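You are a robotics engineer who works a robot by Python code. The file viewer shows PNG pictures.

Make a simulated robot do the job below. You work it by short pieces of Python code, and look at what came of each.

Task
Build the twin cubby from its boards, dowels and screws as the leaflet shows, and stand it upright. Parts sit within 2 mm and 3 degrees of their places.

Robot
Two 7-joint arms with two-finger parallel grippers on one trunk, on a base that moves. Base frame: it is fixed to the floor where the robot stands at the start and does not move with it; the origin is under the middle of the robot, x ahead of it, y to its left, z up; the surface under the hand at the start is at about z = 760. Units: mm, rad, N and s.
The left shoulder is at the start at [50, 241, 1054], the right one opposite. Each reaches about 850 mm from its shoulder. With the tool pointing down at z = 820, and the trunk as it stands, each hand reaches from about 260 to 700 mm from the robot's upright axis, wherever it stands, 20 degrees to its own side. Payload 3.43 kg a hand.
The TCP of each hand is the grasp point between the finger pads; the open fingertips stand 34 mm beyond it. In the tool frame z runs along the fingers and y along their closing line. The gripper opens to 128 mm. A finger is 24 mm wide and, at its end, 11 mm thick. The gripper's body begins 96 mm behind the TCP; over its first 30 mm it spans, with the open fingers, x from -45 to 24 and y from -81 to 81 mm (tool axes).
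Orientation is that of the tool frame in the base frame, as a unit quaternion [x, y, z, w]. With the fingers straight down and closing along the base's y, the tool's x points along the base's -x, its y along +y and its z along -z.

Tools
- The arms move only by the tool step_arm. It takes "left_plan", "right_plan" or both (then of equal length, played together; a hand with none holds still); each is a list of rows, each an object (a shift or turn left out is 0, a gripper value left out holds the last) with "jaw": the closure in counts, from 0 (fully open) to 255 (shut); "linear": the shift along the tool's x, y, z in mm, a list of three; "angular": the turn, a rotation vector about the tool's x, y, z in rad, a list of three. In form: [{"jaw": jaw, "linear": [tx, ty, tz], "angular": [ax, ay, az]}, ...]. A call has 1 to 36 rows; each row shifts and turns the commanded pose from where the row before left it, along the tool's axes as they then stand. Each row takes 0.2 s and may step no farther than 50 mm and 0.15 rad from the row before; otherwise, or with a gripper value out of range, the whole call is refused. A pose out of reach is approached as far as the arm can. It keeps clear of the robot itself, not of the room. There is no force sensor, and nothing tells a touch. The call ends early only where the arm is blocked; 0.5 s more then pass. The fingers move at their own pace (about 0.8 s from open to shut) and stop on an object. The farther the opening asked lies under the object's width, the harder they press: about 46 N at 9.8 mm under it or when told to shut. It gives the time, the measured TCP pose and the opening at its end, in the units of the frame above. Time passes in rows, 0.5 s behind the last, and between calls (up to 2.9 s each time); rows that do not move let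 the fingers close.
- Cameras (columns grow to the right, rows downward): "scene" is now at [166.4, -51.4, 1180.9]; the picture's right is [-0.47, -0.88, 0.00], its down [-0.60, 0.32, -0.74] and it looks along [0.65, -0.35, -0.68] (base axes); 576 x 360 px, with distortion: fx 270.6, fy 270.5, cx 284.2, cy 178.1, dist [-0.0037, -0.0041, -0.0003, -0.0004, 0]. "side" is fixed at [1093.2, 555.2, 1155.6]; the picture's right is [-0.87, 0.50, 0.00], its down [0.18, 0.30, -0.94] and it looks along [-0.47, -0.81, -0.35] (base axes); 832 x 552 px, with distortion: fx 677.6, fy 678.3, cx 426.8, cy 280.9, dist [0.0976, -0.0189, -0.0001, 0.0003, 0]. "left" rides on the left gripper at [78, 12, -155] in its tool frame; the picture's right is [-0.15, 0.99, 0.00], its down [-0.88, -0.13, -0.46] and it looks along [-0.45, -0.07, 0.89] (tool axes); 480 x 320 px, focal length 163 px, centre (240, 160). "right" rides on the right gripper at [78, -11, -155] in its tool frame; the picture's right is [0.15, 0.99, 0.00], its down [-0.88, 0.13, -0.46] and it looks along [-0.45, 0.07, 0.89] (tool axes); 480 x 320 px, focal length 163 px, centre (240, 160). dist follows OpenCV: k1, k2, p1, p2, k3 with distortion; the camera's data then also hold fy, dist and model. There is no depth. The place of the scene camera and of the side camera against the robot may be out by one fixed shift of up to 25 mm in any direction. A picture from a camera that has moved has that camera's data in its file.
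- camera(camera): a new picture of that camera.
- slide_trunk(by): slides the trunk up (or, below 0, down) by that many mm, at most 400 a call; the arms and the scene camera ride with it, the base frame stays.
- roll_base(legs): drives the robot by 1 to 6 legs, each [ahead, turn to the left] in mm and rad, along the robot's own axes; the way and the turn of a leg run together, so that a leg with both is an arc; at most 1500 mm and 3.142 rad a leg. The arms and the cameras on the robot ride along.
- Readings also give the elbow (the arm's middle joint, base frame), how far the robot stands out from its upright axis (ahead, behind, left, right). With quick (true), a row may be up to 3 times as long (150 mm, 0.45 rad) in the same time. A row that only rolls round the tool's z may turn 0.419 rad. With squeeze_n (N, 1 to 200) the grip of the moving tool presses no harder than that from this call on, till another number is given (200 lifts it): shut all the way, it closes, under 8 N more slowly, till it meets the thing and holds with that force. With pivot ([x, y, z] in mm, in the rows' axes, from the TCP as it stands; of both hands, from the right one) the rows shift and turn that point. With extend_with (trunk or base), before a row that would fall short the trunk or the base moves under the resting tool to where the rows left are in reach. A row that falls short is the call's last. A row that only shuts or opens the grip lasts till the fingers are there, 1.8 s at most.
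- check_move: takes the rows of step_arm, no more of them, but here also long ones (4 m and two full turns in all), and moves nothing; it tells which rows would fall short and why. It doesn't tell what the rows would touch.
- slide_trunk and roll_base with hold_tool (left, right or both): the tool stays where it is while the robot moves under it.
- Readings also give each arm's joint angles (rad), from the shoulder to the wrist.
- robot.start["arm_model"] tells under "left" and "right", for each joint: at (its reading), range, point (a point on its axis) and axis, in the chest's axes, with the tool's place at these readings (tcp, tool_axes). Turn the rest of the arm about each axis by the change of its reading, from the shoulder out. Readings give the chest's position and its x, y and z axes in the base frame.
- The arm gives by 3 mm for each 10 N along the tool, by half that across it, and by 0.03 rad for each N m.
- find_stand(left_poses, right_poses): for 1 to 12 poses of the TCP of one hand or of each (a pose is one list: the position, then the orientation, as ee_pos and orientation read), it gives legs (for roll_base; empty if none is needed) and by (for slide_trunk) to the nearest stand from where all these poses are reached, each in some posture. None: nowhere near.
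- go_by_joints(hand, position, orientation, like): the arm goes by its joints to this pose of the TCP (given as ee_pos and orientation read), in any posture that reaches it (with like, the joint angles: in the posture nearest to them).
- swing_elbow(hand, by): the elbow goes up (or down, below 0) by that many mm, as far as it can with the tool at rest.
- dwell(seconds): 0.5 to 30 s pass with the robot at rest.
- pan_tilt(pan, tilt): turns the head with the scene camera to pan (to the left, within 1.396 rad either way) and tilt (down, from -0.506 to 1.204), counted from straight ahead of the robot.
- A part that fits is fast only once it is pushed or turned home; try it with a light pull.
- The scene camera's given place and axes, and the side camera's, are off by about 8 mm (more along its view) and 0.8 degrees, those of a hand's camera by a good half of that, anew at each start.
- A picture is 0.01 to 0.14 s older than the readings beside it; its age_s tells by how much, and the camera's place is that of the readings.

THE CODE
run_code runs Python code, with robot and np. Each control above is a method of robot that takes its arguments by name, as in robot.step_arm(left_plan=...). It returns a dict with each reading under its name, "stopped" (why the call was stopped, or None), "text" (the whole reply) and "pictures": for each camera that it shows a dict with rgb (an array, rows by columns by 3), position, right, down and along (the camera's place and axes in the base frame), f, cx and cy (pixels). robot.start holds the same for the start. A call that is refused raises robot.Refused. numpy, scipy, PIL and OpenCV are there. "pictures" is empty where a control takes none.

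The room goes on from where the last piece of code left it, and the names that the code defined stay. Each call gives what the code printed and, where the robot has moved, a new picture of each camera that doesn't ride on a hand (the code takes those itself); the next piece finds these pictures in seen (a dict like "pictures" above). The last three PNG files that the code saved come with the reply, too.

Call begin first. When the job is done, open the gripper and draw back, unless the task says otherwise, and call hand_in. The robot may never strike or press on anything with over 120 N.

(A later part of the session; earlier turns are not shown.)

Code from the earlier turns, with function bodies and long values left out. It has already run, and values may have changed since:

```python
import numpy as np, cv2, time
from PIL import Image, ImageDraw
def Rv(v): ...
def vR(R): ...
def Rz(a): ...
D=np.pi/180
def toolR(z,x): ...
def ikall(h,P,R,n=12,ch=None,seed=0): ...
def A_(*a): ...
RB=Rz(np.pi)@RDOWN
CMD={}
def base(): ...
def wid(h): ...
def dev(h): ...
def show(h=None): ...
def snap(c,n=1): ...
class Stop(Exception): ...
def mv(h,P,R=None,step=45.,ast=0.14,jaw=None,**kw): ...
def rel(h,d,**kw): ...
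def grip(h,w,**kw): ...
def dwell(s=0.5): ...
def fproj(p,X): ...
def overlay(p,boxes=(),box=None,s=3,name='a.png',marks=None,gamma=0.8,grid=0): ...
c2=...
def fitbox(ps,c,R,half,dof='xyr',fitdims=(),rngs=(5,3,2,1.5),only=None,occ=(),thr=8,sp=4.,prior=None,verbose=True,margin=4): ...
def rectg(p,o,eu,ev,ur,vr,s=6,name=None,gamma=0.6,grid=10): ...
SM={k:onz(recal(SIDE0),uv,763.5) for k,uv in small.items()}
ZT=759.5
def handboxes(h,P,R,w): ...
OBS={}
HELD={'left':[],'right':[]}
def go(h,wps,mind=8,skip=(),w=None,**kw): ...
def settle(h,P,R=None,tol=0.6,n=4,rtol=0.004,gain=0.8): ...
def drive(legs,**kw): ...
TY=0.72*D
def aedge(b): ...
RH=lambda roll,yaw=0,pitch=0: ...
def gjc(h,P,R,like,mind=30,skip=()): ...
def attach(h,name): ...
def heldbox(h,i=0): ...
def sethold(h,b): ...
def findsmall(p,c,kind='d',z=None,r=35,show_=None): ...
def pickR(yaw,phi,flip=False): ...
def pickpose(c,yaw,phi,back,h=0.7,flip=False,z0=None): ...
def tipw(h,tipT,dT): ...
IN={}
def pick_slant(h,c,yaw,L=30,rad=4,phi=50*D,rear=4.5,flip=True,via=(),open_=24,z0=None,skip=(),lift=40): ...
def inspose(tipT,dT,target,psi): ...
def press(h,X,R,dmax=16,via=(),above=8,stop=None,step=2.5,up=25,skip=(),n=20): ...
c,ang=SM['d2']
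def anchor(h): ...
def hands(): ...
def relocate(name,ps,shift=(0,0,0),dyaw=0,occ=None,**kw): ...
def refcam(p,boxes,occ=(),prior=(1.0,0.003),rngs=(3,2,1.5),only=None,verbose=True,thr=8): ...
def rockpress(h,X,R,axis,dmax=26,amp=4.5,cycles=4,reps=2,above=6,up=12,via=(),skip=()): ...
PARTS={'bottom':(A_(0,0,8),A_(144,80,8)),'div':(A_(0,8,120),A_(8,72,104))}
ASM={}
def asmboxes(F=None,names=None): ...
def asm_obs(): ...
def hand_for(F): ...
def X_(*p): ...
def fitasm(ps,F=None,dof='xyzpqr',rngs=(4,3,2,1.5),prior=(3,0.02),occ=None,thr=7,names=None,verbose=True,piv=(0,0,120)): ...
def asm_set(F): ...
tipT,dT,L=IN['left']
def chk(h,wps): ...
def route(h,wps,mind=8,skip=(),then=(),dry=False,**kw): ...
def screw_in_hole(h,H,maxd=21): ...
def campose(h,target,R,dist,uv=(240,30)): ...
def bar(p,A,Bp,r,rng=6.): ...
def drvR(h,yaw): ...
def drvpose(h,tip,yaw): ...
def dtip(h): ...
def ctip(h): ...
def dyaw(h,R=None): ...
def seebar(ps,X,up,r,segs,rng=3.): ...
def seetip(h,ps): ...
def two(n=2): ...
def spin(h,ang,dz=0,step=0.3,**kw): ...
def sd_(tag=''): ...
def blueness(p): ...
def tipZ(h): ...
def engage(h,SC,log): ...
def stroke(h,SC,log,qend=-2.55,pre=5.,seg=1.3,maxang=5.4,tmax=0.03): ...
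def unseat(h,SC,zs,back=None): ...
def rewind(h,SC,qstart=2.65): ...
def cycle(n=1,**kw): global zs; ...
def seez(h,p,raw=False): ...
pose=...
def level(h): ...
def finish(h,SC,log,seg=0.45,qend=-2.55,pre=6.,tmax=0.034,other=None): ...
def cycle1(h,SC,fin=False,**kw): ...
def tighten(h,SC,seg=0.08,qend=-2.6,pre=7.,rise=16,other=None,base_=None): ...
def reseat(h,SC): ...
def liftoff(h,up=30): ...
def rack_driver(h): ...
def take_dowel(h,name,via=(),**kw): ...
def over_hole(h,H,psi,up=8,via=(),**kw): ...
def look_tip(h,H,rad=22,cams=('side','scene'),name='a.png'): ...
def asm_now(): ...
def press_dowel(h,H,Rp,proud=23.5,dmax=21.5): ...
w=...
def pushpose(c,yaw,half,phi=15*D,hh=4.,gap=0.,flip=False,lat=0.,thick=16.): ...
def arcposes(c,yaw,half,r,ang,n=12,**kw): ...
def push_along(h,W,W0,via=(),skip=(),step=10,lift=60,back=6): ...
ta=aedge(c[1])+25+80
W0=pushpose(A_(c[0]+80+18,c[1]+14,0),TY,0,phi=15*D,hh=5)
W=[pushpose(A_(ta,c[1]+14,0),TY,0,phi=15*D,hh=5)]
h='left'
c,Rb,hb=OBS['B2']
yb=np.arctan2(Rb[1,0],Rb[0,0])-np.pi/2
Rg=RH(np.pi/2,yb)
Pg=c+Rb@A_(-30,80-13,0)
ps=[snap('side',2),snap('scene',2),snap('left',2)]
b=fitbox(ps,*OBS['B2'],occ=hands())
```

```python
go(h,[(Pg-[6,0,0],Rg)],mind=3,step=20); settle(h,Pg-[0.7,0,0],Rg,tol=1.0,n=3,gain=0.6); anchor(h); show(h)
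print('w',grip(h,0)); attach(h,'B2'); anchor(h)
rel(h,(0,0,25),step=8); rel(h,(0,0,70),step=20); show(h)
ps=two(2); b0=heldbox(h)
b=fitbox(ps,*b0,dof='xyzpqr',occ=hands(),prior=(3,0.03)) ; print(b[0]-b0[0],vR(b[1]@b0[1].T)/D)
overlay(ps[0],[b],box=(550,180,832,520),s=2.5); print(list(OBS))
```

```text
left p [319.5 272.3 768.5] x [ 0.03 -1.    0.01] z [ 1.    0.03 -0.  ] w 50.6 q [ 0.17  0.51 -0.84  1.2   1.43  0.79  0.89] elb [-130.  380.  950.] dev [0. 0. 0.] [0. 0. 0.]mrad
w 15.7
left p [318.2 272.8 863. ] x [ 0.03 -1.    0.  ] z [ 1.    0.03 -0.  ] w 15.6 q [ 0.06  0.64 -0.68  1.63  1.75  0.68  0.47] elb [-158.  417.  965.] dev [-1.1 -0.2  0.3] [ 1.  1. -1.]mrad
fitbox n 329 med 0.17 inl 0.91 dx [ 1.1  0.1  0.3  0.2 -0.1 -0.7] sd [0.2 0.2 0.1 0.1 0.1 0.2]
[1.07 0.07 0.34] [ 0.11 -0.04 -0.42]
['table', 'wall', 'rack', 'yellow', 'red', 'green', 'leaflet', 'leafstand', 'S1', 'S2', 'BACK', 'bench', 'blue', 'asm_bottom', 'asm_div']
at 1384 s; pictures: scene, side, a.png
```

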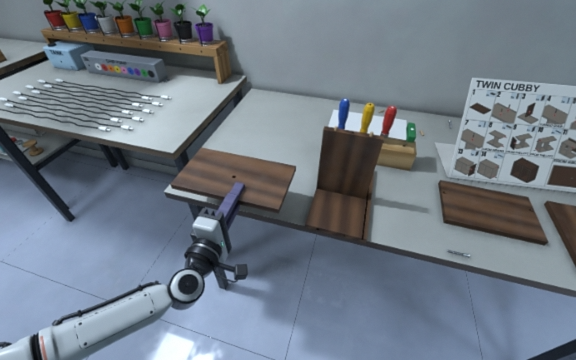

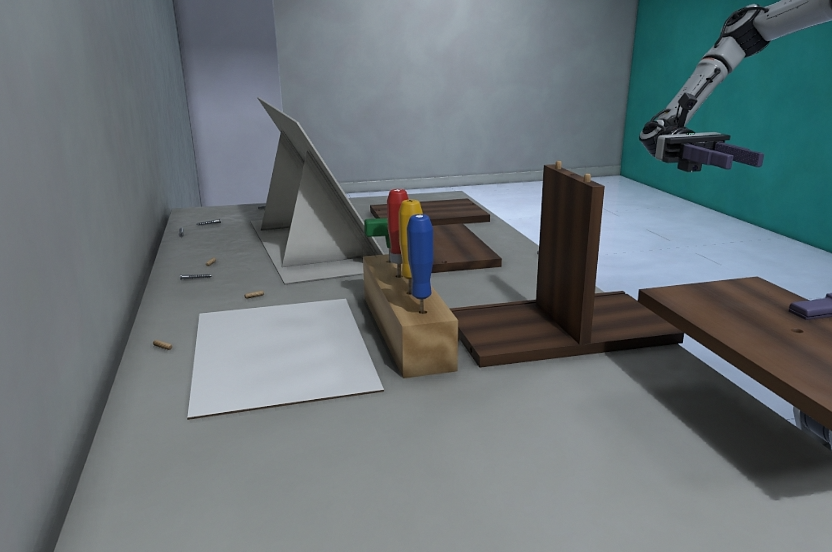

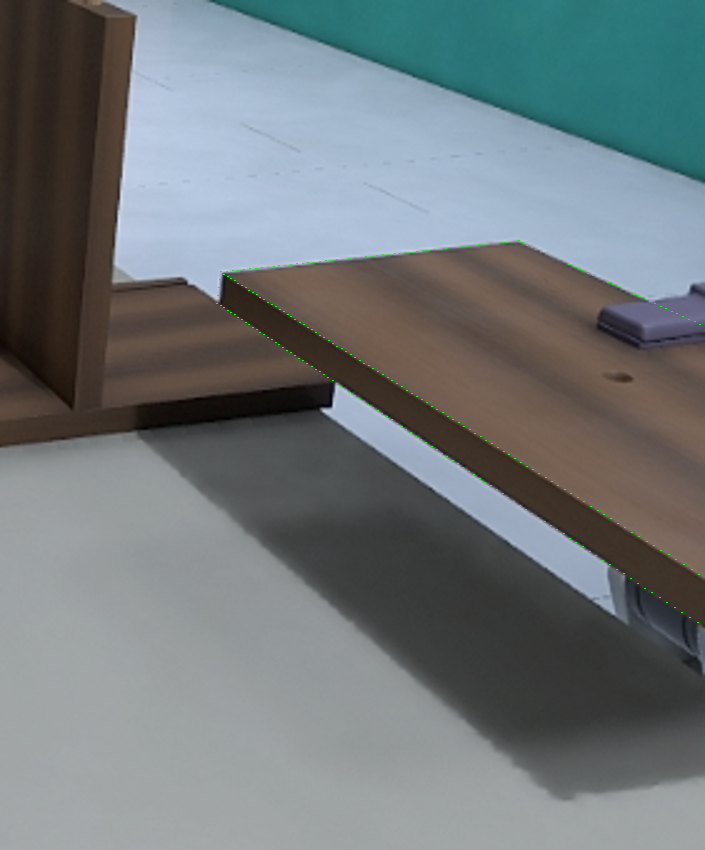

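```python
sethold(h,b); anchor(h)
def hand_for_box(h,c,R,i=0):
    t,Rt,_=HELD[h][i]; Rh=R@Rt.T; return np.array(c,float)-Rh@t,Rh
bb=heldbox(h); print(bb[1].round(2))
Fc,FR=ASM['F']; Pt,Rt=hand_for_box(h,X_(0,0,232),FR); print(Pt,Rt.round(2))
dx=108-base()[0]
route(h,[(A_(300,290,1070),None),(Pt+[-dx,90,85],Rt)],mind=20); show(h)
anchor('right'); go('right',[(CMD['right'][0]+[30,-20,0],None)])
drive([[dx,0]]); robot.pan_tilt(pan=0.0,tilt=0.9); dwell(); show()
```

```text
[[-0.01 -1.    0.  ]
 [ 1.   -0.01 -0.  ]
 [ 0.    0.    1.  ]]
[469.88  93.04 991.47] [[-1.   -0.    0.02]
 [-0.02  0.   -1.  ]
 [ 0.   -1.   -0.  ]]
left p [ 129.8  184.1 1079.5] x [-1.   -0.02  0.  ] z [ 0.02 -1.   -0.01] w 15.6 q [ 0.01  0.87  0.02  1.91  2.4  -1.3   0.26] elb [-166.  479. 1020.] dev [2.8 1.1 3. ] [ 6. -1.  4.]mrad
base [113.95  -2.08  -0.01] 
left p [ 480.3  183.5 1079.1] x [-1.   -0.02  0.01] z [ 0.02 -1.    0.  ] w 15.6 q [ 0.01  0.87  0.02  1.9   2.41 -1.31  0.26] elb [ 183.  476. 1018.] dev [0.8 2.1 0.9] [0. 0. 0.]mrad
right p [ 434.8 -271.8  934.1] x [-0.    0.01  1.  ] z [-0.01  1.   -0.01] w 49.8 q [ 0.36  1.28 -1.04  1.49 -0.16  1.42 -2.24] elb [ 205. -536. 1122.] dev [ 0.9 -0.2 -1.4] [ 2.  0. -2.]mrad
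t 1392.5 base [113.17  -4.8   -0.01] chestz 1219.0 stopped None
at 1392 s; pictures: scene, side
```

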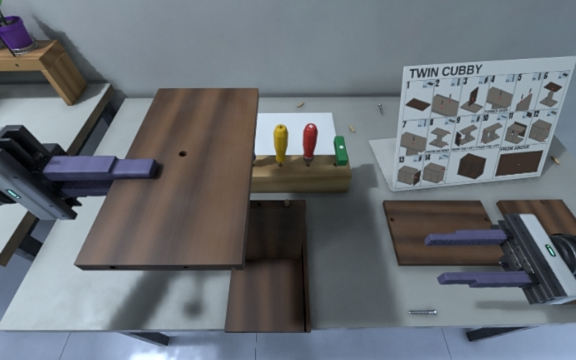

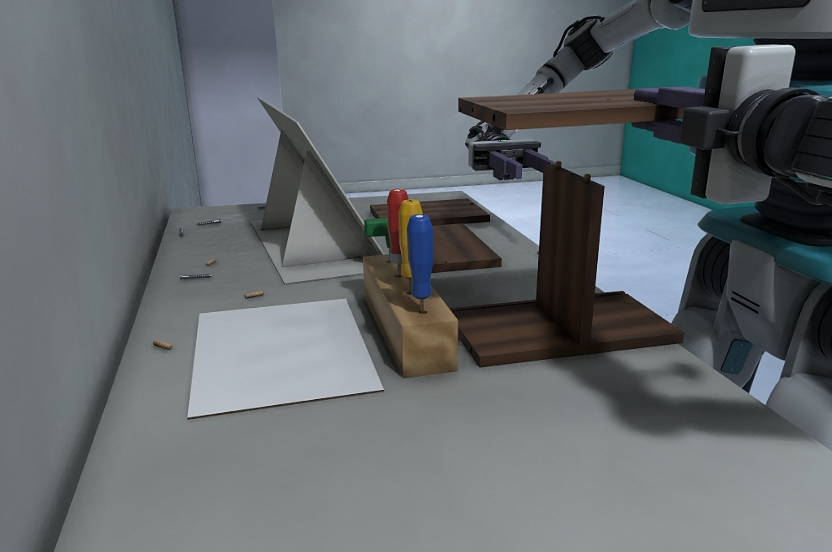

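```python
anchor('left'); anchor('right')
ps=two(2); F=fitasm(ps,dof='xyr',occ=hands()+[heldbox('left')]); asm_set(F); print(F[0],vR(F[1])/D)
b=fitbox(ps,*heldbox('left'),dof='xyzpqr',occ=hands(),prior=(3,0.03)); sethold('left',b)
Pt,Rt=hand_for_box('left',X_(0,0,232),F[1])
go('left',[(Pt+[0,0,60],Rt),(Pt+[0,0,18],Rt)],mind=3); settle('left',Pt+[0,0,18],Rt,tol=0.7); anchor('left')
Rr=toolR([0.15,1,0.3],[0,0,1]); Pr=A_(425,-125,925)-Rr@A_(78,-11,-155); print(Pr)
go('right',[(Pr+[0,-120,0],Rr),(Pr,Rr)],mind=10); anchor('right'); show()
ps=[snap('side',2),snap('scene',2),snap('right',2),snap('left',2)]
b=heldbox('left'); MK=[X_(0,50,234),X_(0,-34,234)]+[b[0]+b[1]@A_(0,y,-8) for y in(50,8,-34)]
overlay(ps[2],[b]+asmboxes(),s=2.5,marks=MK,gamma=0.5)
```

```text
fitasm n [295, 196] med 0.11 inl 0.99 dx [0.1 0.  0.1]
[500.67  24.26 759.5 ] [0.   0.   0.11]
fitbox n 334 med 0.11 inl 0.98 dx [ 0.8 -0.3 -1.2  0.   0.4  0.4] sd [0.1 0.1 0.1 0.1 0.1 0.1]
[461.21  42.26 894.31]
Traceback (most recent call last):
  File "code136", line 7, in <module>
    go('right',[(Pr+[0,-120,0],Rr),(Pr,Rr)],mind=10); anchor('right'); show()
    ~~^^^^^^^^^^^^^^^^^^^^^^^^^^^^^^^^^^^^^^^^^^^^^^
Stop: too near: {'asm_div': (-8.0, 'fing+', 1)}
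at 1397 s; pictures: scene, side
```

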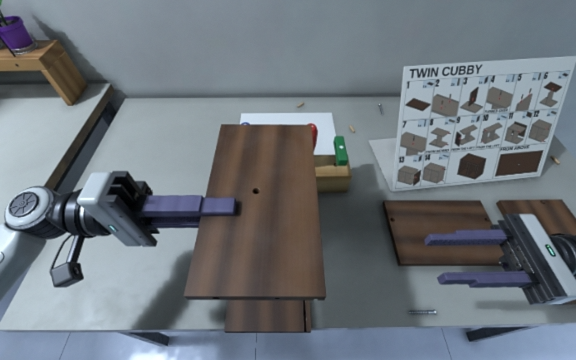

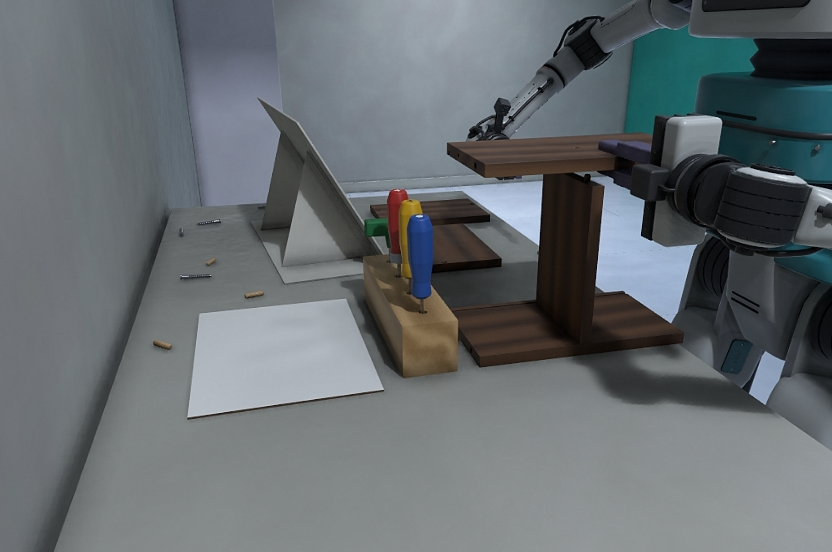

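```python
grip('right',0)
Rr=toolR([0.0,1,0.3],[0,0,1]); Pr=A_(430,-130,925)-Rr@A_(78,-11,-155); print(Pr)
go('right',[(Pr+[0,-140,0],Rr),(Pr,Rr)],mind=10); anchor('right'); show()
ps=[snap('side',2),snap('scene',2),snap('right',2),snap('left',2)]
b=heldbox('left'); MK=[X_(0,50,234),X_(0,-34,234)]+[b[0]+b[1]@A_(0,y,-8) for y in(50,8,-34)]
overlay(ps[2],[b]+asmboxes(),s=2.5,marks=MK,gamma=0.5)
```

```text
[441.    40.88 894.83]
Traceback (most recent call last):
  File "code137", line 3, in <module>
    go('right',[(Pr+[0,-140,0],Rr),(Pr,Rr)],mind=10); anchor('right'); show()
    ~~^^^^^^^^^^^^^^^^^^^^^^^^^^^^^^^^^^^^^^^^^^^^^^
Stop: too near: {'S1': (1.2, 'wrist', 1), 'asm_div': (4.4, 'body', 1)}
at 1399 s; pictures: scene, side
```

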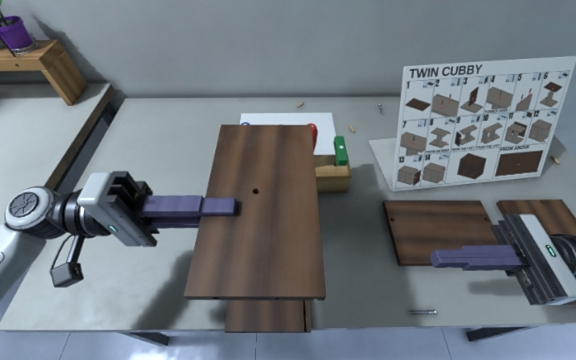

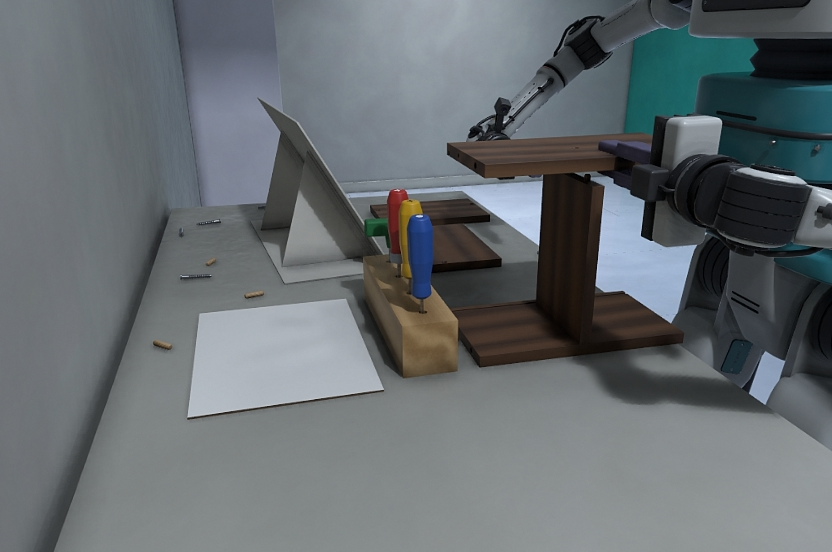

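```python
Rr=toolR([0.0,1,0],[-1,0,0]); Pr=A_(462,10,905)
route('right',[(A_(450,-200,930),None),(Pr+[0,-170,10],Rr),(Pr,Rr)],mind=10); anchor('right'); show()
ps=[snap('side',2),snap('scene',2),snap('right',2),snap('left',2)]
b=heldbox('left'); MK=[X_(0,50,234),X_(0,-34,234)]+[b[0]+b[1]@A_(0,y,-8) for y in(50,8,-34)]
overlay(ps[2],[b]+asmboxes(),s=2.5,marks=MK,gamma=0.5)
```

```text
left p [ 470.8   93.2 1009.8] x [-1.   -0.02 -0.  ] z [ 0.02 -1.   -0.  ] w 15.6 q [ 0.01  0.7  -0.21  1.93  2.19 -1.16  0.17] elb [189. 434. 978.] dev [-0.1 -0.1 -0.2] [0. 0. 0.]mrad
right p [459.8   9.4 902.9] x [-1. -0.  0.] z [-0.  1. -0.] w 0.0 q [ 0.94  0.76 -1.82  1.69  0.28  0.69  2.12] elb [ 346. -444. 1074.] dev [0. 0. 0.] [0. 0. 0.]mrad
t 1408.2 base [113.08  -4.83  -0.01] chestz 1218.7 stopped None
at 1408 s; pictures: scene, side, a.png
```

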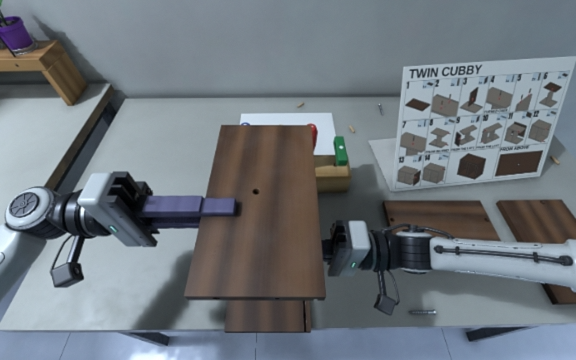

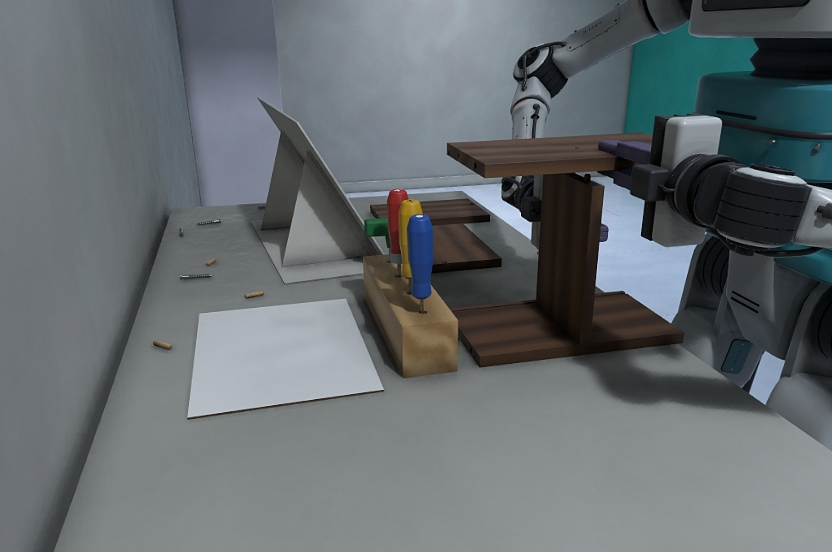

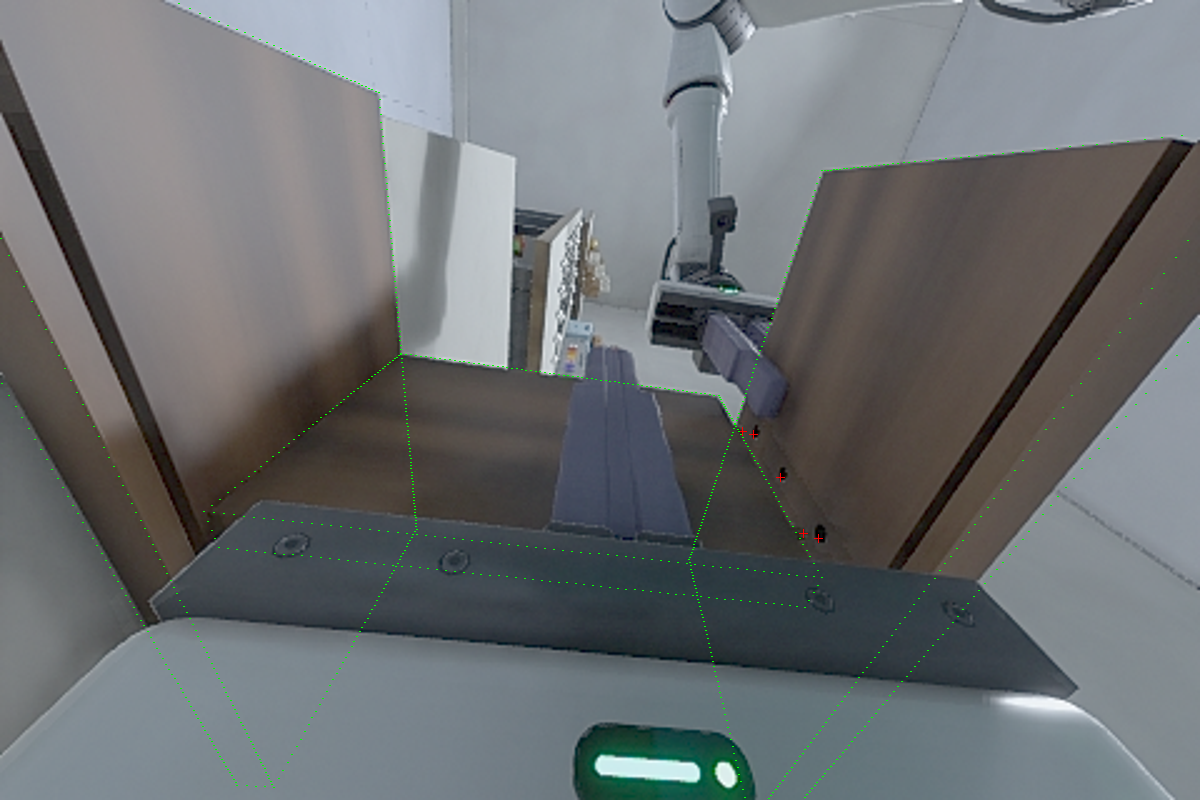

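```python
def measure_top(hh='left',cams=('side','scene'),oc='right',n=2,static_dof='xyr',verbose=True):
    ps=[snap(c,n) for c in cams]
    b=fitbox(ps,*heldbox(hh),dof='xyzpqr',occ=hands()+asmboxes(),prior=(3,0.03),rngs=(3,2,1.5),verbose=verbose)
    F=fitasm(ps,dof=static_dof,occ=hands()+[b],rngs=(3,2,1.5),verbose=verbose); asm_set(F); sethold(hh,b)
    return ps,b,F
def rel_err(b,F,cen,pts):
    """errors of the part's points (part frame) against their places, in the cubby's frame"""
    return np.array([F[1].T@(b[0]+b[1]@A_(*p)-F[0])-(A_(*cen)+A_(*p)) for p in pts])
ps,b,F=measure_top()
print(rel_err(b,F,(0,0,232),[(0,50,-8),(0,-34,-8)]),vR(F[1].T@b[1])/D)
pr=snap('right',3); pr2=refcam(pr,asmboxes()+[b],occ=handboxes('left',*pose('left'),16),prior=(1.5,0.005))
MK=[X_(0,50,233.5),X_(0,-34,234),X_(0,-34,224)]+[b[0]+b[1]@A_(0,y,-8) for y in(50,8,-34)]
uv=fproj(pr2,X_(0,0,236))
overlay(pr2,[],box=(uv[0]-35,uv[1]-35,uv[0]+35,uv[1]+35),s=13,marks=MK,gamma=0.45)
```

```text
fitbox n 346 med 0.11 inl 0.97 dx [-1.3  2.   1.7  0.2  0.2 -0.1] sd [0.1 0.1 0.1 0.1 0.1 0.1]
fitasm n [256, 49] med 0.10 inl 0.98 dx [ 0.   0.1 -0. ]
[[ 0.09  1.73 19.12]
 [-0.02  1.73 18.94]] [ 0.12  0.06 -0.07]
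refcam right 144 med 0.11 [-0.9 -0.7 -0.3] [ 2. -1.  0.]
at 1408 s; pictures: a.png
```

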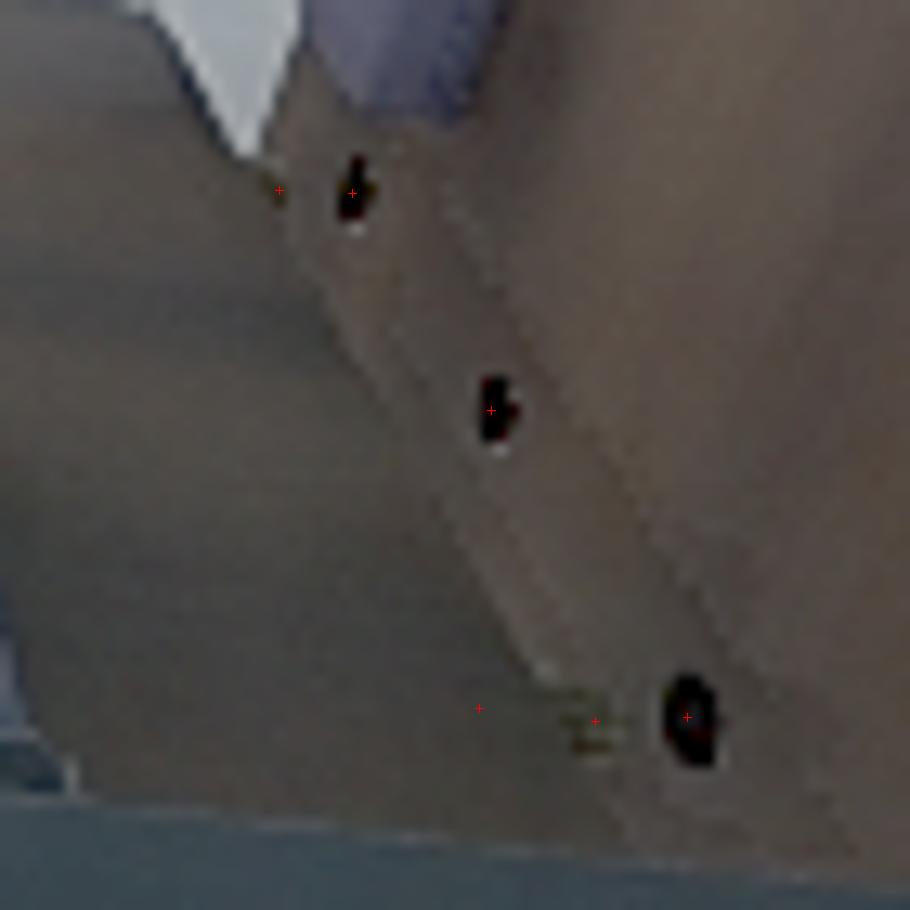

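```python
CEN=(0,0,232); PTS=[(0,50,-8),(0,-34,-8)]
def step_to(hh,b,F,dz,cen,gain=0.8,rot=True,tilt=None):
    goal=(F[0]+F[1]@A_(*cen)+[0,0,dz],F[1] if tilt is None else F[1]@tilt)
    er=vR(goal[1]@b[1].T); 
    if np.linalg.norm(er)<0.003 or not rot: er=er*0
    Rr=Rv(er*gain); P,R=CMD[hh]; d=(goal[0]-b[0])*[gain,gain,1]
    mv(hh,b[0]+d+Rr@(P-b[0]),Rr@R,step=3)
def rep(b,F,hh='left'):
    e=rel_err(b,F,CEN,PTS); print(e.round(1).tolist(),(vR(F[1].T@b[1])/D).round(2),'dev',dev(hh)[0].round(1),(dev(hh)[1]*1000).round(0),'F',F[0][:2].round(1)); return e
anchor('left')
for dz in(14,12.5,12.5):
    step_to('left',b,F,dz,CEN); ps,b,F=measure_top(n=1,verbose=False); e=rep(b,F)
    if dz<13 and np.abs(e[:,:2]).max()<0.6: break
```

```text
[[-0.0, 0.1, 14.8], [-0.1, 0.1, 14.7]] [ 0.06  0.02 -0.07] dev [-0.9  0.9  2.3] [-0.  0. -0.] F [500.7  24.3]
[[-0.1, 0.1, 11.9], [-0.2, 0.1, 11.8]] [ 0.05  0.   -0.05] dev [-0.2  0.3  0.3] [-0. -0. -0.] F [500.7  24.3]
at 1409 s; pictures: scene, side
```

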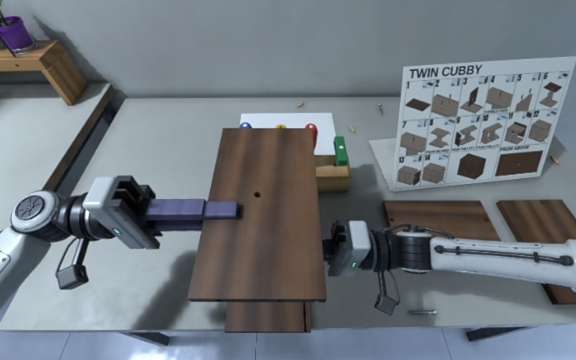

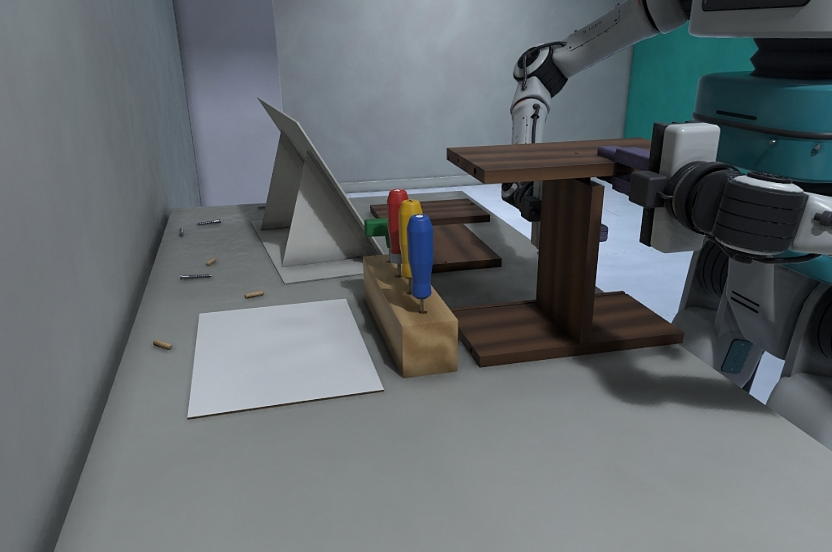

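```python
for i in range(5):
    rel('left',(0,0,-2.0)); ps,b,F=measure_top(n=1,verbose=False); e=rep(b,F)
    if np.abs(e[:,:2]).max()>1.5 and e[:,2].min()>9: break
    if dev('left')[0][2]>4: break
```

```text
[[-0.1, 0.1, 10.8], [-0.3, 0.1, 10.6]] [ 0.14  0.06 -0.09] dev [-1.1  1.5  2.2] [-0.  0. -0.] F [500.7  24.3]
[[0.1, 0.1, 7.9], [-0.0, 0.1, 7.8]] [ 0.09  0.05 -0.09] dev [ 0.1 -0.6  1.2] [ 0.  0. -0.] F [500.7  24.3]
[[0.3, -0.1, 7.1], [0.1, -0.1, 7.3]] [-0.15 -0.03 -0.13] dev [-0.2  1.2  4. ] [-4. -1. -3.] F [500.7  24.3]
[[-0.1, -0.2, 6.3], [0.1, -0.2, 6.9]] [-0.4  -0.21  0.13] dev [0.9 0.4 3.5] [-11.  -3.  -1.] F [500.8  24.3]
[[0.0, -0.2, 5.3], [0.2, -0.2, 6.3]] [-0.64 -0.44  0.11] dev [-0.6  0.6  4.7] [-15.  -8.  -0.] F [500.8  24.4]
at 1412 s; pictures: scene, side
```

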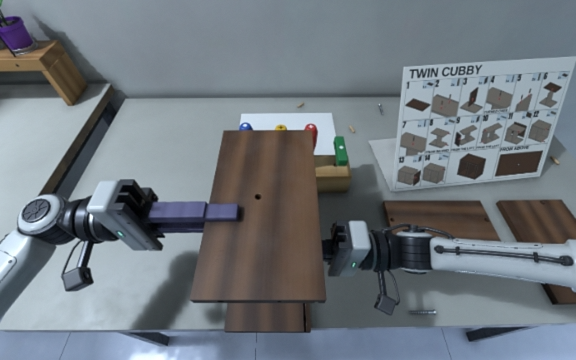

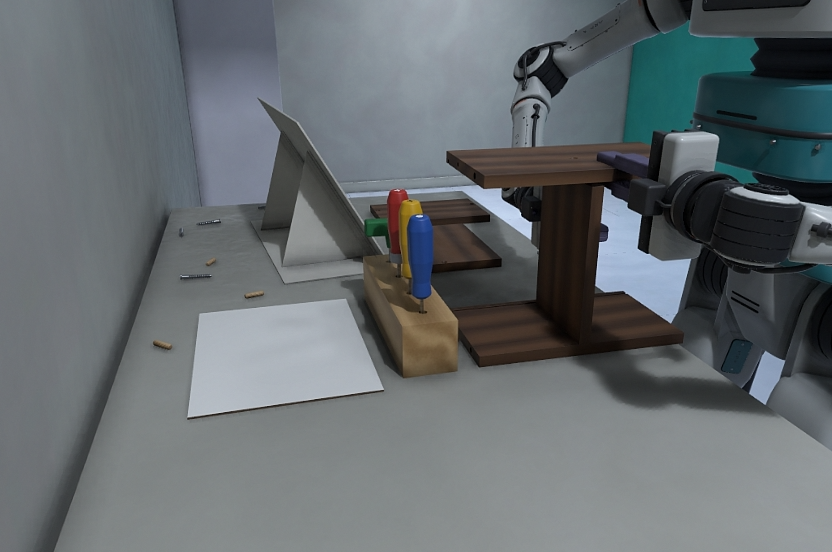

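```python
h='left'
rel(h,(0,0,3.5)); grip(h,40); anchor(h)
HELD[h]=[]; PARTS['top']=(A_(0,0,232+5.5),A_(144,80,8)); asm_obs()
go(h,[(CMD[h][0]+[0,90,0],None)],mind=4,step=20); anchor(h)
Rp=Rz(-100*D)@RB; Pp=X_(0,8,246)+[0,0,34+40]
grip(h,0)
route(h,[(CMD[h][0]+[0,20,110],None),(Pp,Rp)],then=[(Pp-[0,0,70],Rp)]); anchor(h); show(h)
def topgap(n=2):
    ps=two(n); F=asm_now(); b=fitbox(ps,F[0]+F[1]@PARTS['top'][0],F[1],PARTS['top'][1],dof='xyzpqr',occ=hands(),prior=(3,0.03),rngs=(4,3,2,1.5),verbose=False)
    PARTS['top']=(A_(0,0,(F[1].T@(b[0]-F[0]))[2]),PARTS['top'][1])
    F=fitasm(ps,dof='xyr',occ=hands()+[b],rngs=(3,2,1.5),verbose=False,names=('bottom','div')); asm_set(F); return rep(b,F)
topgap()
```

```text
left p [ 501.8   33.7 1078.3] x [-0.17 -0.99  0.  ] z [-0. -0. -1.] w 0.1 q [ 1.64  0.34 -1.34  1.82  1.7  -1.8   2.9 ] elb [ 458.  322. 1245.] dev [0. 0. 0.] [0. 0. 0.]mrad
[[-0.1, 0.1, 5.9], [0.1, 0.1, 5.7]] [ 0.1  -0.04  0.14] dev [0. 0. 0.] [0. 0. 0.] F [500.7  24.5]
at 1420 s; pictures: scene, side
```

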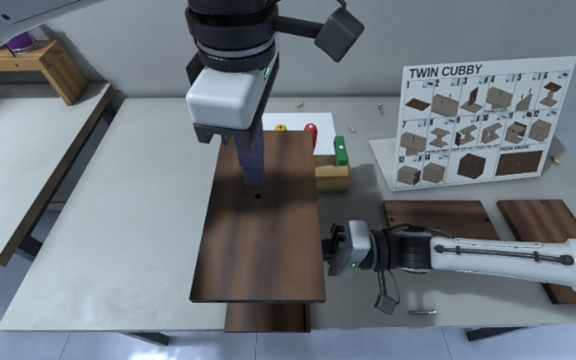

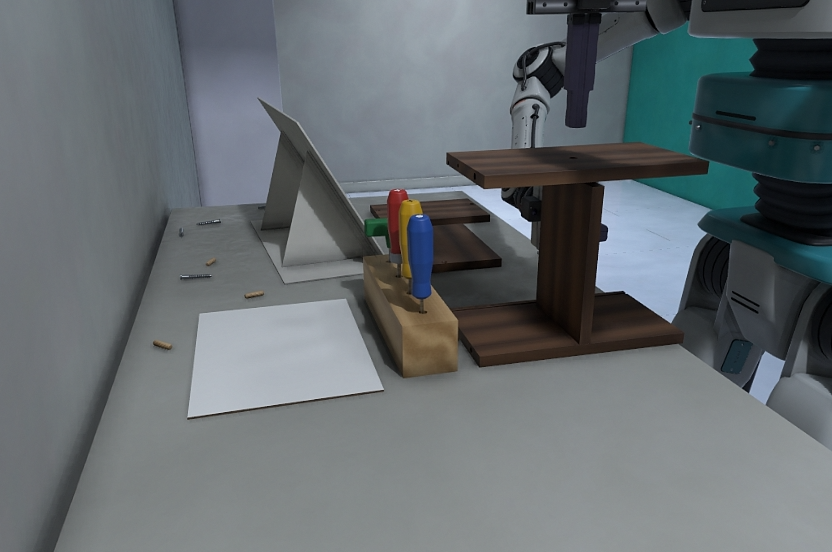

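```python
def safe_press(h,X,R,dmax=22,**kw):
    try: return press(h,X,R,dmax=dmax,**kw)
    except Stop as e:
        if 'blocked' not in str(e): raise
        rel(h,(0,0,25),step=12); anchor(h)
safe_press(h,X_(0,8,245.8),Rp,dmax=22,n=24,skip=('asm_top',)); anchor(h)
topgap()
```

```text
press [[5.2, 0.5], [3.5, 1.3], [0.5, 0.8], [0.4, 3.2], [-1.0, 4.3], [-1.5, 6.3], [-3.5, 6.8], [-2.7, 10.1], [-2.8, 12.5], [-3.4, 14.4], [-4.7, 15.6], [-4.8, 18.0], [-4.8, 20.5], [-4.8, 23.0]] xy [ 1.3 -0.7]
[[-0.3, -0.4, 0.0], [-0.2, -0.4, -0.0]] [ 0.04 -0.03  0.05] dev [0. 0. 0.] [0. 0. 0.] F [500.8  24.5]
at 1431 s; pictures: scene, side
```

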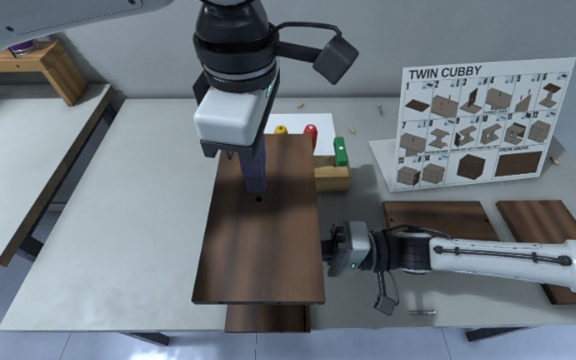

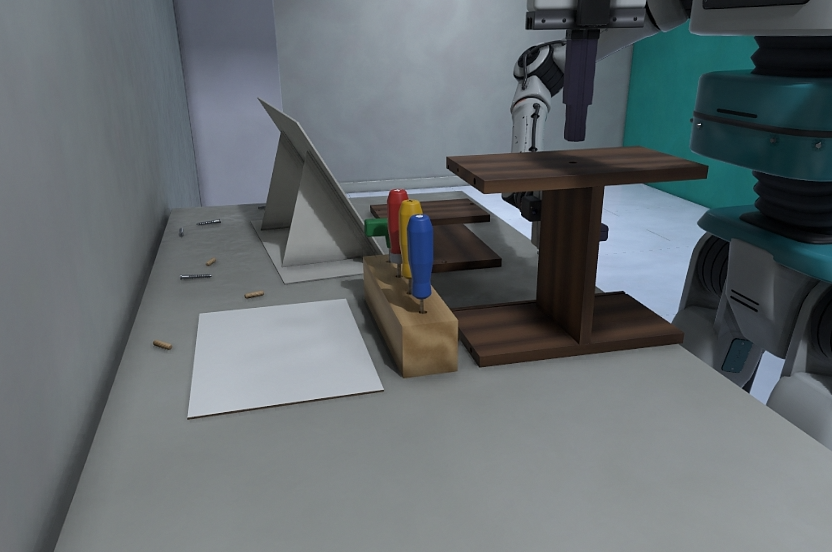

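```python
PARTS['top']=(A_(0,0,232),A_(144,80,8)); asm_obs()
anchor('left'); go('left',[(CMD['left'][0]+[0,0,20],None),(A_(500,330,1100),Rz(-60*D)@RB)])
h='right'; anchor(h); go(h,[(A_(450,-180,920),None)])
P,R=pickpose(SM['s2'],90*D,50*D,25-10,flip=True); print(P)
for q,e,m,el in ikall(h,P,R,n=14): print(q.round(2),round(m,2),el.round(0))
tipT=A_(-17,0,62); dT=A_(-np.cos(50*D),0,np.sin(50*D)); Hs=X_(0,8,240)
for psi in(102,90):
    P2,R2=inspose(tipT,dT,Hs,psi*D); print(psi)
    for q,e,m,el in ikall(h,P2,R2,n=12): print('  ',q.round(2),round(m,2),el.round(0))
show()
import dis
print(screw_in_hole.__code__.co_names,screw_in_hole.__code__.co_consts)
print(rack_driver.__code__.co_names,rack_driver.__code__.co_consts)
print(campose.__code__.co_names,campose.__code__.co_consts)
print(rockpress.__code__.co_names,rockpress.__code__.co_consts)
```

```text
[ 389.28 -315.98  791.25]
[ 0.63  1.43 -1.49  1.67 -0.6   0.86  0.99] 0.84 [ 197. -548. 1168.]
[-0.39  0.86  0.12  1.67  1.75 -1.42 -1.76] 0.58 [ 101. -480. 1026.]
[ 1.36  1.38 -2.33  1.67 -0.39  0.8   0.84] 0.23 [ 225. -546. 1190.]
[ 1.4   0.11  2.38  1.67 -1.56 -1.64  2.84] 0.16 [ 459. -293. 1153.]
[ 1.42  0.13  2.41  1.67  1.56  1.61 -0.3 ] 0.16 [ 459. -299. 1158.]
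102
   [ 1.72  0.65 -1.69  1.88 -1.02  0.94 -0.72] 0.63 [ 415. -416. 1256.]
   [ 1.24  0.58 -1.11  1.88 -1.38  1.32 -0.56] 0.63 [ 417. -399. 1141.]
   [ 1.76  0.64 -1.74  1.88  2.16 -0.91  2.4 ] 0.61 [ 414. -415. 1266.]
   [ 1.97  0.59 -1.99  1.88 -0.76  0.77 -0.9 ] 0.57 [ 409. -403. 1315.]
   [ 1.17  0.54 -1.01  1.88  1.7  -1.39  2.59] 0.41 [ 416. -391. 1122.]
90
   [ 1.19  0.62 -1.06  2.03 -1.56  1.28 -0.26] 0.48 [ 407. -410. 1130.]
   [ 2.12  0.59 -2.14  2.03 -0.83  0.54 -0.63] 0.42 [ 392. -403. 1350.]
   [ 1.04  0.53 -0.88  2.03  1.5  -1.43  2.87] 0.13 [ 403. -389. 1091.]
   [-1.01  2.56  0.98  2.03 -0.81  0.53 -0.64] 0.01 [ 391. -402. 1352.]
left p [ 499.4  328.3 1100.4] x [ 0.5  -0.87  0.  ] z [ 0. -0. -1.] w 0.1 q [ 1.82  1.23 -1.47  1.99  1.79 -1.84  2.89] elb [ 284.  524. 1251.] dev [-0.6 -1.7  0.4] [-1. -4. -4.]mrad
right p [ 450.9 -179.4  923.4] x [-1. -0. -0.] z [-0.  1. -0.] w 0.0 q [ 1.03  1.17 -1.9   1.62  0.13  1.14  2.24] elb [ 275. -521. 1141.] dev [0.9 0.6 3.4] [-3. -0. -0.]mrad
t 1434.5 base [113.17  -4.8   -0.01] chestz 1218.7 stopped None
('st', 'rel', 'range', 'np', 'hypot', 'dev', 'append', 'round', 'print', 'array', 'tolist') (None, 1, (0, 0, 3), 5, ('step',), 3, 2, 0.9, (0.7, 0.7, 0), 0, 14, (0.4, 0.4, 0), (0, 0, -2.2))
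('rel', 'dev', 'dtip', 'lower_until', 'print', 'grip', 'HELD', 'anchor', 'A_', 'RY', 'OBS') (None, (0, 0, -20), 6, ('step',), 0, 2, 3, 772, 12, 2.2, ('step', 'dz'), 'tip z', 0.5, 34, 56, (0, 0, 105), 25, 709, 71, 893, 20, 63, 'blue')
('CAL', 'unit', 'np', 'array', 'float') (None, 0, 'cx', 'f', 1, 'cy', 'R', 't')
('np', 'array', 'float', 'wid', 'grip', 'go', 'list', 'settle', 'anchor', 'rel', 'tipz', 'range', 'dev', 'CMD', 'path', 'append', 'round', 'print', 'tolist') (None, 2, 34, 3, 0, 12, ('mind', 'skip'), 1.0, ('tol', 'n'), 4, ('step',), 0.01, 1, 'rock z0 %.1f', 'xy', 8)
at 1435 s; pictures: scene, side
```

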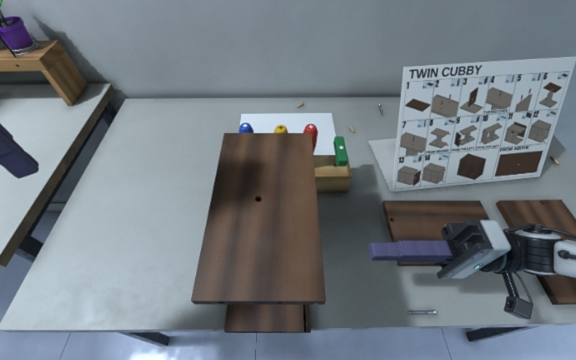

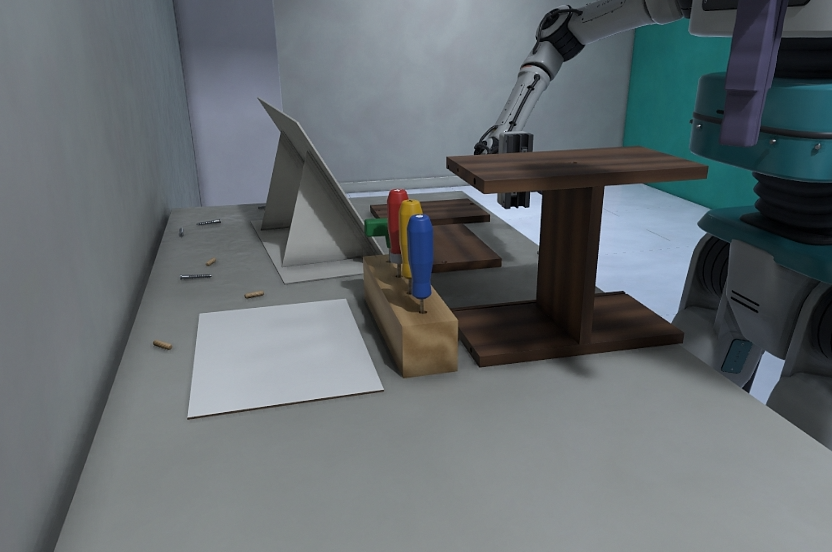

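```python
anchor(h); grip(h,60)
Rl=pickR(90*D,10*D,flip=True); Pl=campose(h,SM['s2'],Rl,225,uv=(240,50))
Pl=Pl[0] if isinstance(Pl,tuple) else Pl; print(Pl)
route(h,[(A_(430,-220,950),None),(Pl+[0,0,60],Rl),(Pl,Rl)]); anchor(h)
pr=snap(h,3); sh=[]
c,ang,L,w=findsmall(pr,SM['s2'],'s',r=40,show_=sh); print(c,ang/D,L,w)
c2=findsmall(snap('scene',3),SM['s2'],'s',r=40,show_=sh); print(c2)
g=rectg(pr,c,(1,0,0),(0,1,0),(-40,40),(-40,40),s=8,gamma=0.8,grid=10,name='a.png')
Image.fromarray(np.hstack(sh)).save('b.png')
```

```text
[ 371.4  -194.78  855.08]
Traceback (most recent call last):
  File "code145", line 4, in <module>
    route(h,[(A_(430,-220,950),None),(Pl+[0,0,60],Rl),(Pl,Rl)]); anchor(h)
    ~~~~~^^^^^^^^^^^^^^^^^^^^^^^^^^^^^^^^^^^^^^^^^^^^^^^^^^^^^^
Stop: [('right hand would fall short: row 17 (row 17: joint 4 at its end (1 is at the shoulder); short by 3.0 mm and 0.07 rad; another posture of the arm reaches the last pose; wi', {}), ('right hand would fall short: row 4, 5, 6, 7, 8, 9, 10, 11, 12, 13, 14, 15, 16, 17 (row 4: joint 3, 7 at its end (1 is at the shoulder); short by 2.0 mm and 0.07 rad; anot', {})]
at 1436 s; pictures: scene, side
```

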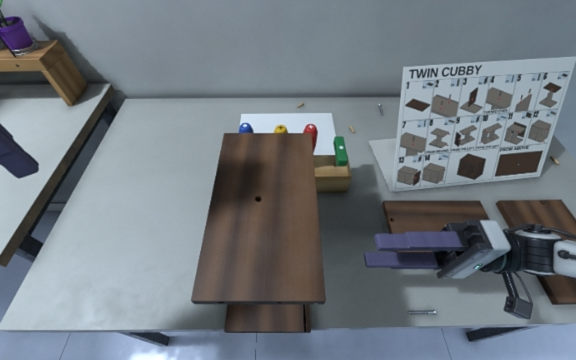

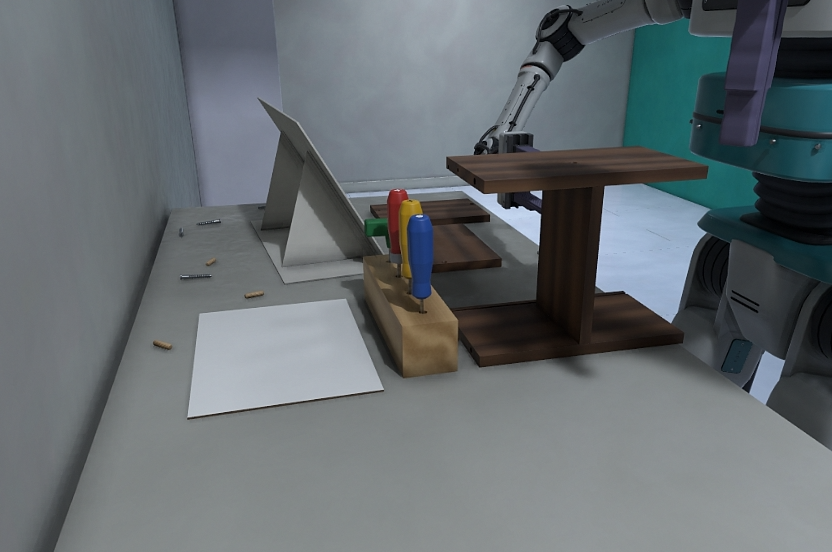

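```python
Rl=pickR(90*D,25*D,flip=True); Pl=campose(h,SM['s2'],Rl,215,uv=(240,70)); print(Pl)
route(h,[(A_(430,-280,930),None),(Pl+[0,0,40],Rl),(Pl,Rl)]); anchor(h)
pr=snap(h,3); sh=[]
c,ang,L,w=findsmall(pr,SM['s2'],'s',r=40,show_=sh); print(c,ang/D,L,w)
c2=findsmall(snap('scene',3),SM['s2'],'s',r=40,show_=sh); print(c2)
g=rectg(pr,c,(1,0,0),(0,1,0),(-40,40),(-40,40),s=8,gamma=0.8,grid=10,name='a.png')
Image.fromarray(np.hstack(sh)).save('b.png')
```

```text
[ 374.34 -236.14  858.49]
[ 390.47 -283.64  763.5 ] 89.52010183614756 48.511448630600306 6.860176945615458
(array([ 392.11, -278.01,  763.5 ]), np.float64(1.5589551981424254), np.float64(54.278196687422124), np.float64(9.500324666546112))
at 1440 s; pictures: scene, side, a.png, b.png
```

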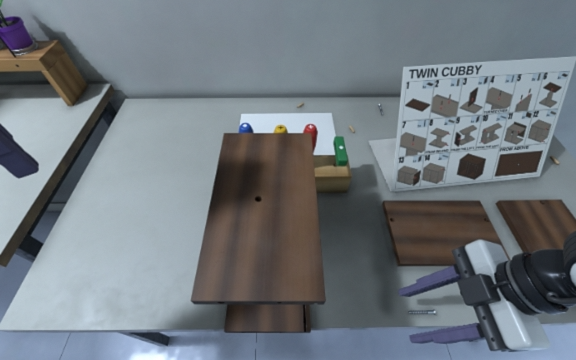

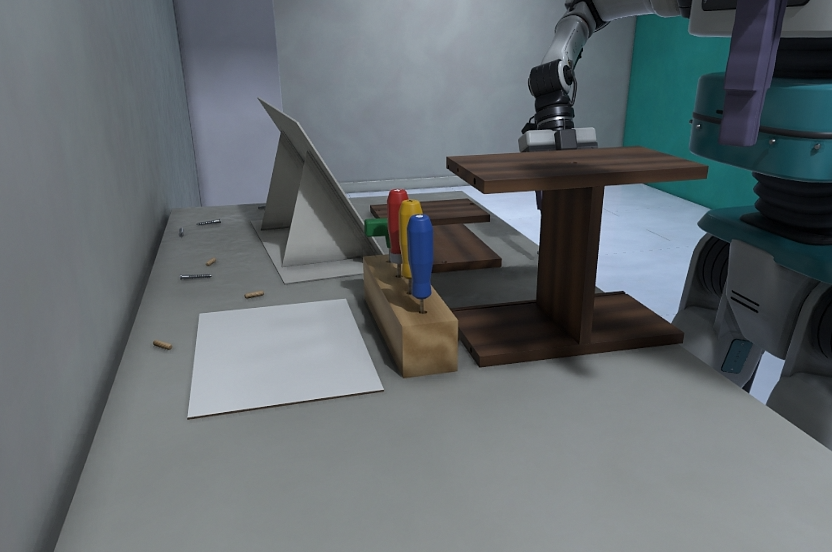

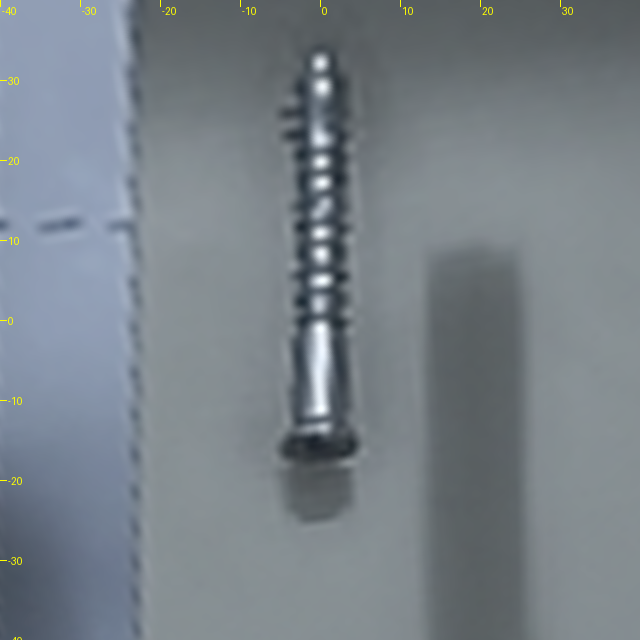

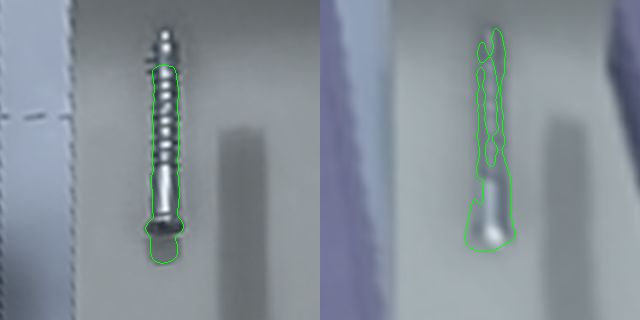

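```python
def take_screw(h,c,yaw,via=(),**kw):
    P,R=pickpose(c,yaw,50*D,25-10,flip=True)
    if abs(wid(h)-24)>3: grip(h,24)
    route(h,list(via)+[(P+[0,0,70],R)],then=[(P+[0,0,5],R)]); anchor(h)
    return pick_slant(h,c,yaw,L=50,rad=4.4,rear=10,**kw)
take_screw(h,A_(390.5,-275.2,ZT+4),90*D); anchor(h)
ps=two(2); F=fitasm(ps,dof='xyr'); asm_set(F); Hs=X_(0,8,240); print(Hs)
P,R=over_hole(h,Hs,100*D,via=[(A_(420,-300,1100),None)],up=6); show(h)
ps=look_tip(h,Hs,rad=30)
t,d=tipw(h,*IN[h][:2]); print(t-Hs)
```

```text
picked w 5.3 5.3 tipT [-16.7   0.   61.4] [-0.64  0.    0.77]
fitasm n [470, 249] med 0.12 inl 0.98 dx [-0.1 -0.2  0. ]
[500.67  32.23 999.5 ]
right p [ 504.4    5.4 1062.5] x [-0.14  0.75  0.64] z [-0.11  0.63 -0.77] w 5.3 q [ 1.35  0.63 -1.23  1.91 -1.33  1.21 -0.53] elb [ 413. -412. 1169.] dev [-1.5 -1.2 -0. ] [-2. -7. -1.]mrad
[-0.75 -0.43  5.23]
at 1458 s; pictures: scene, side, a.png
```

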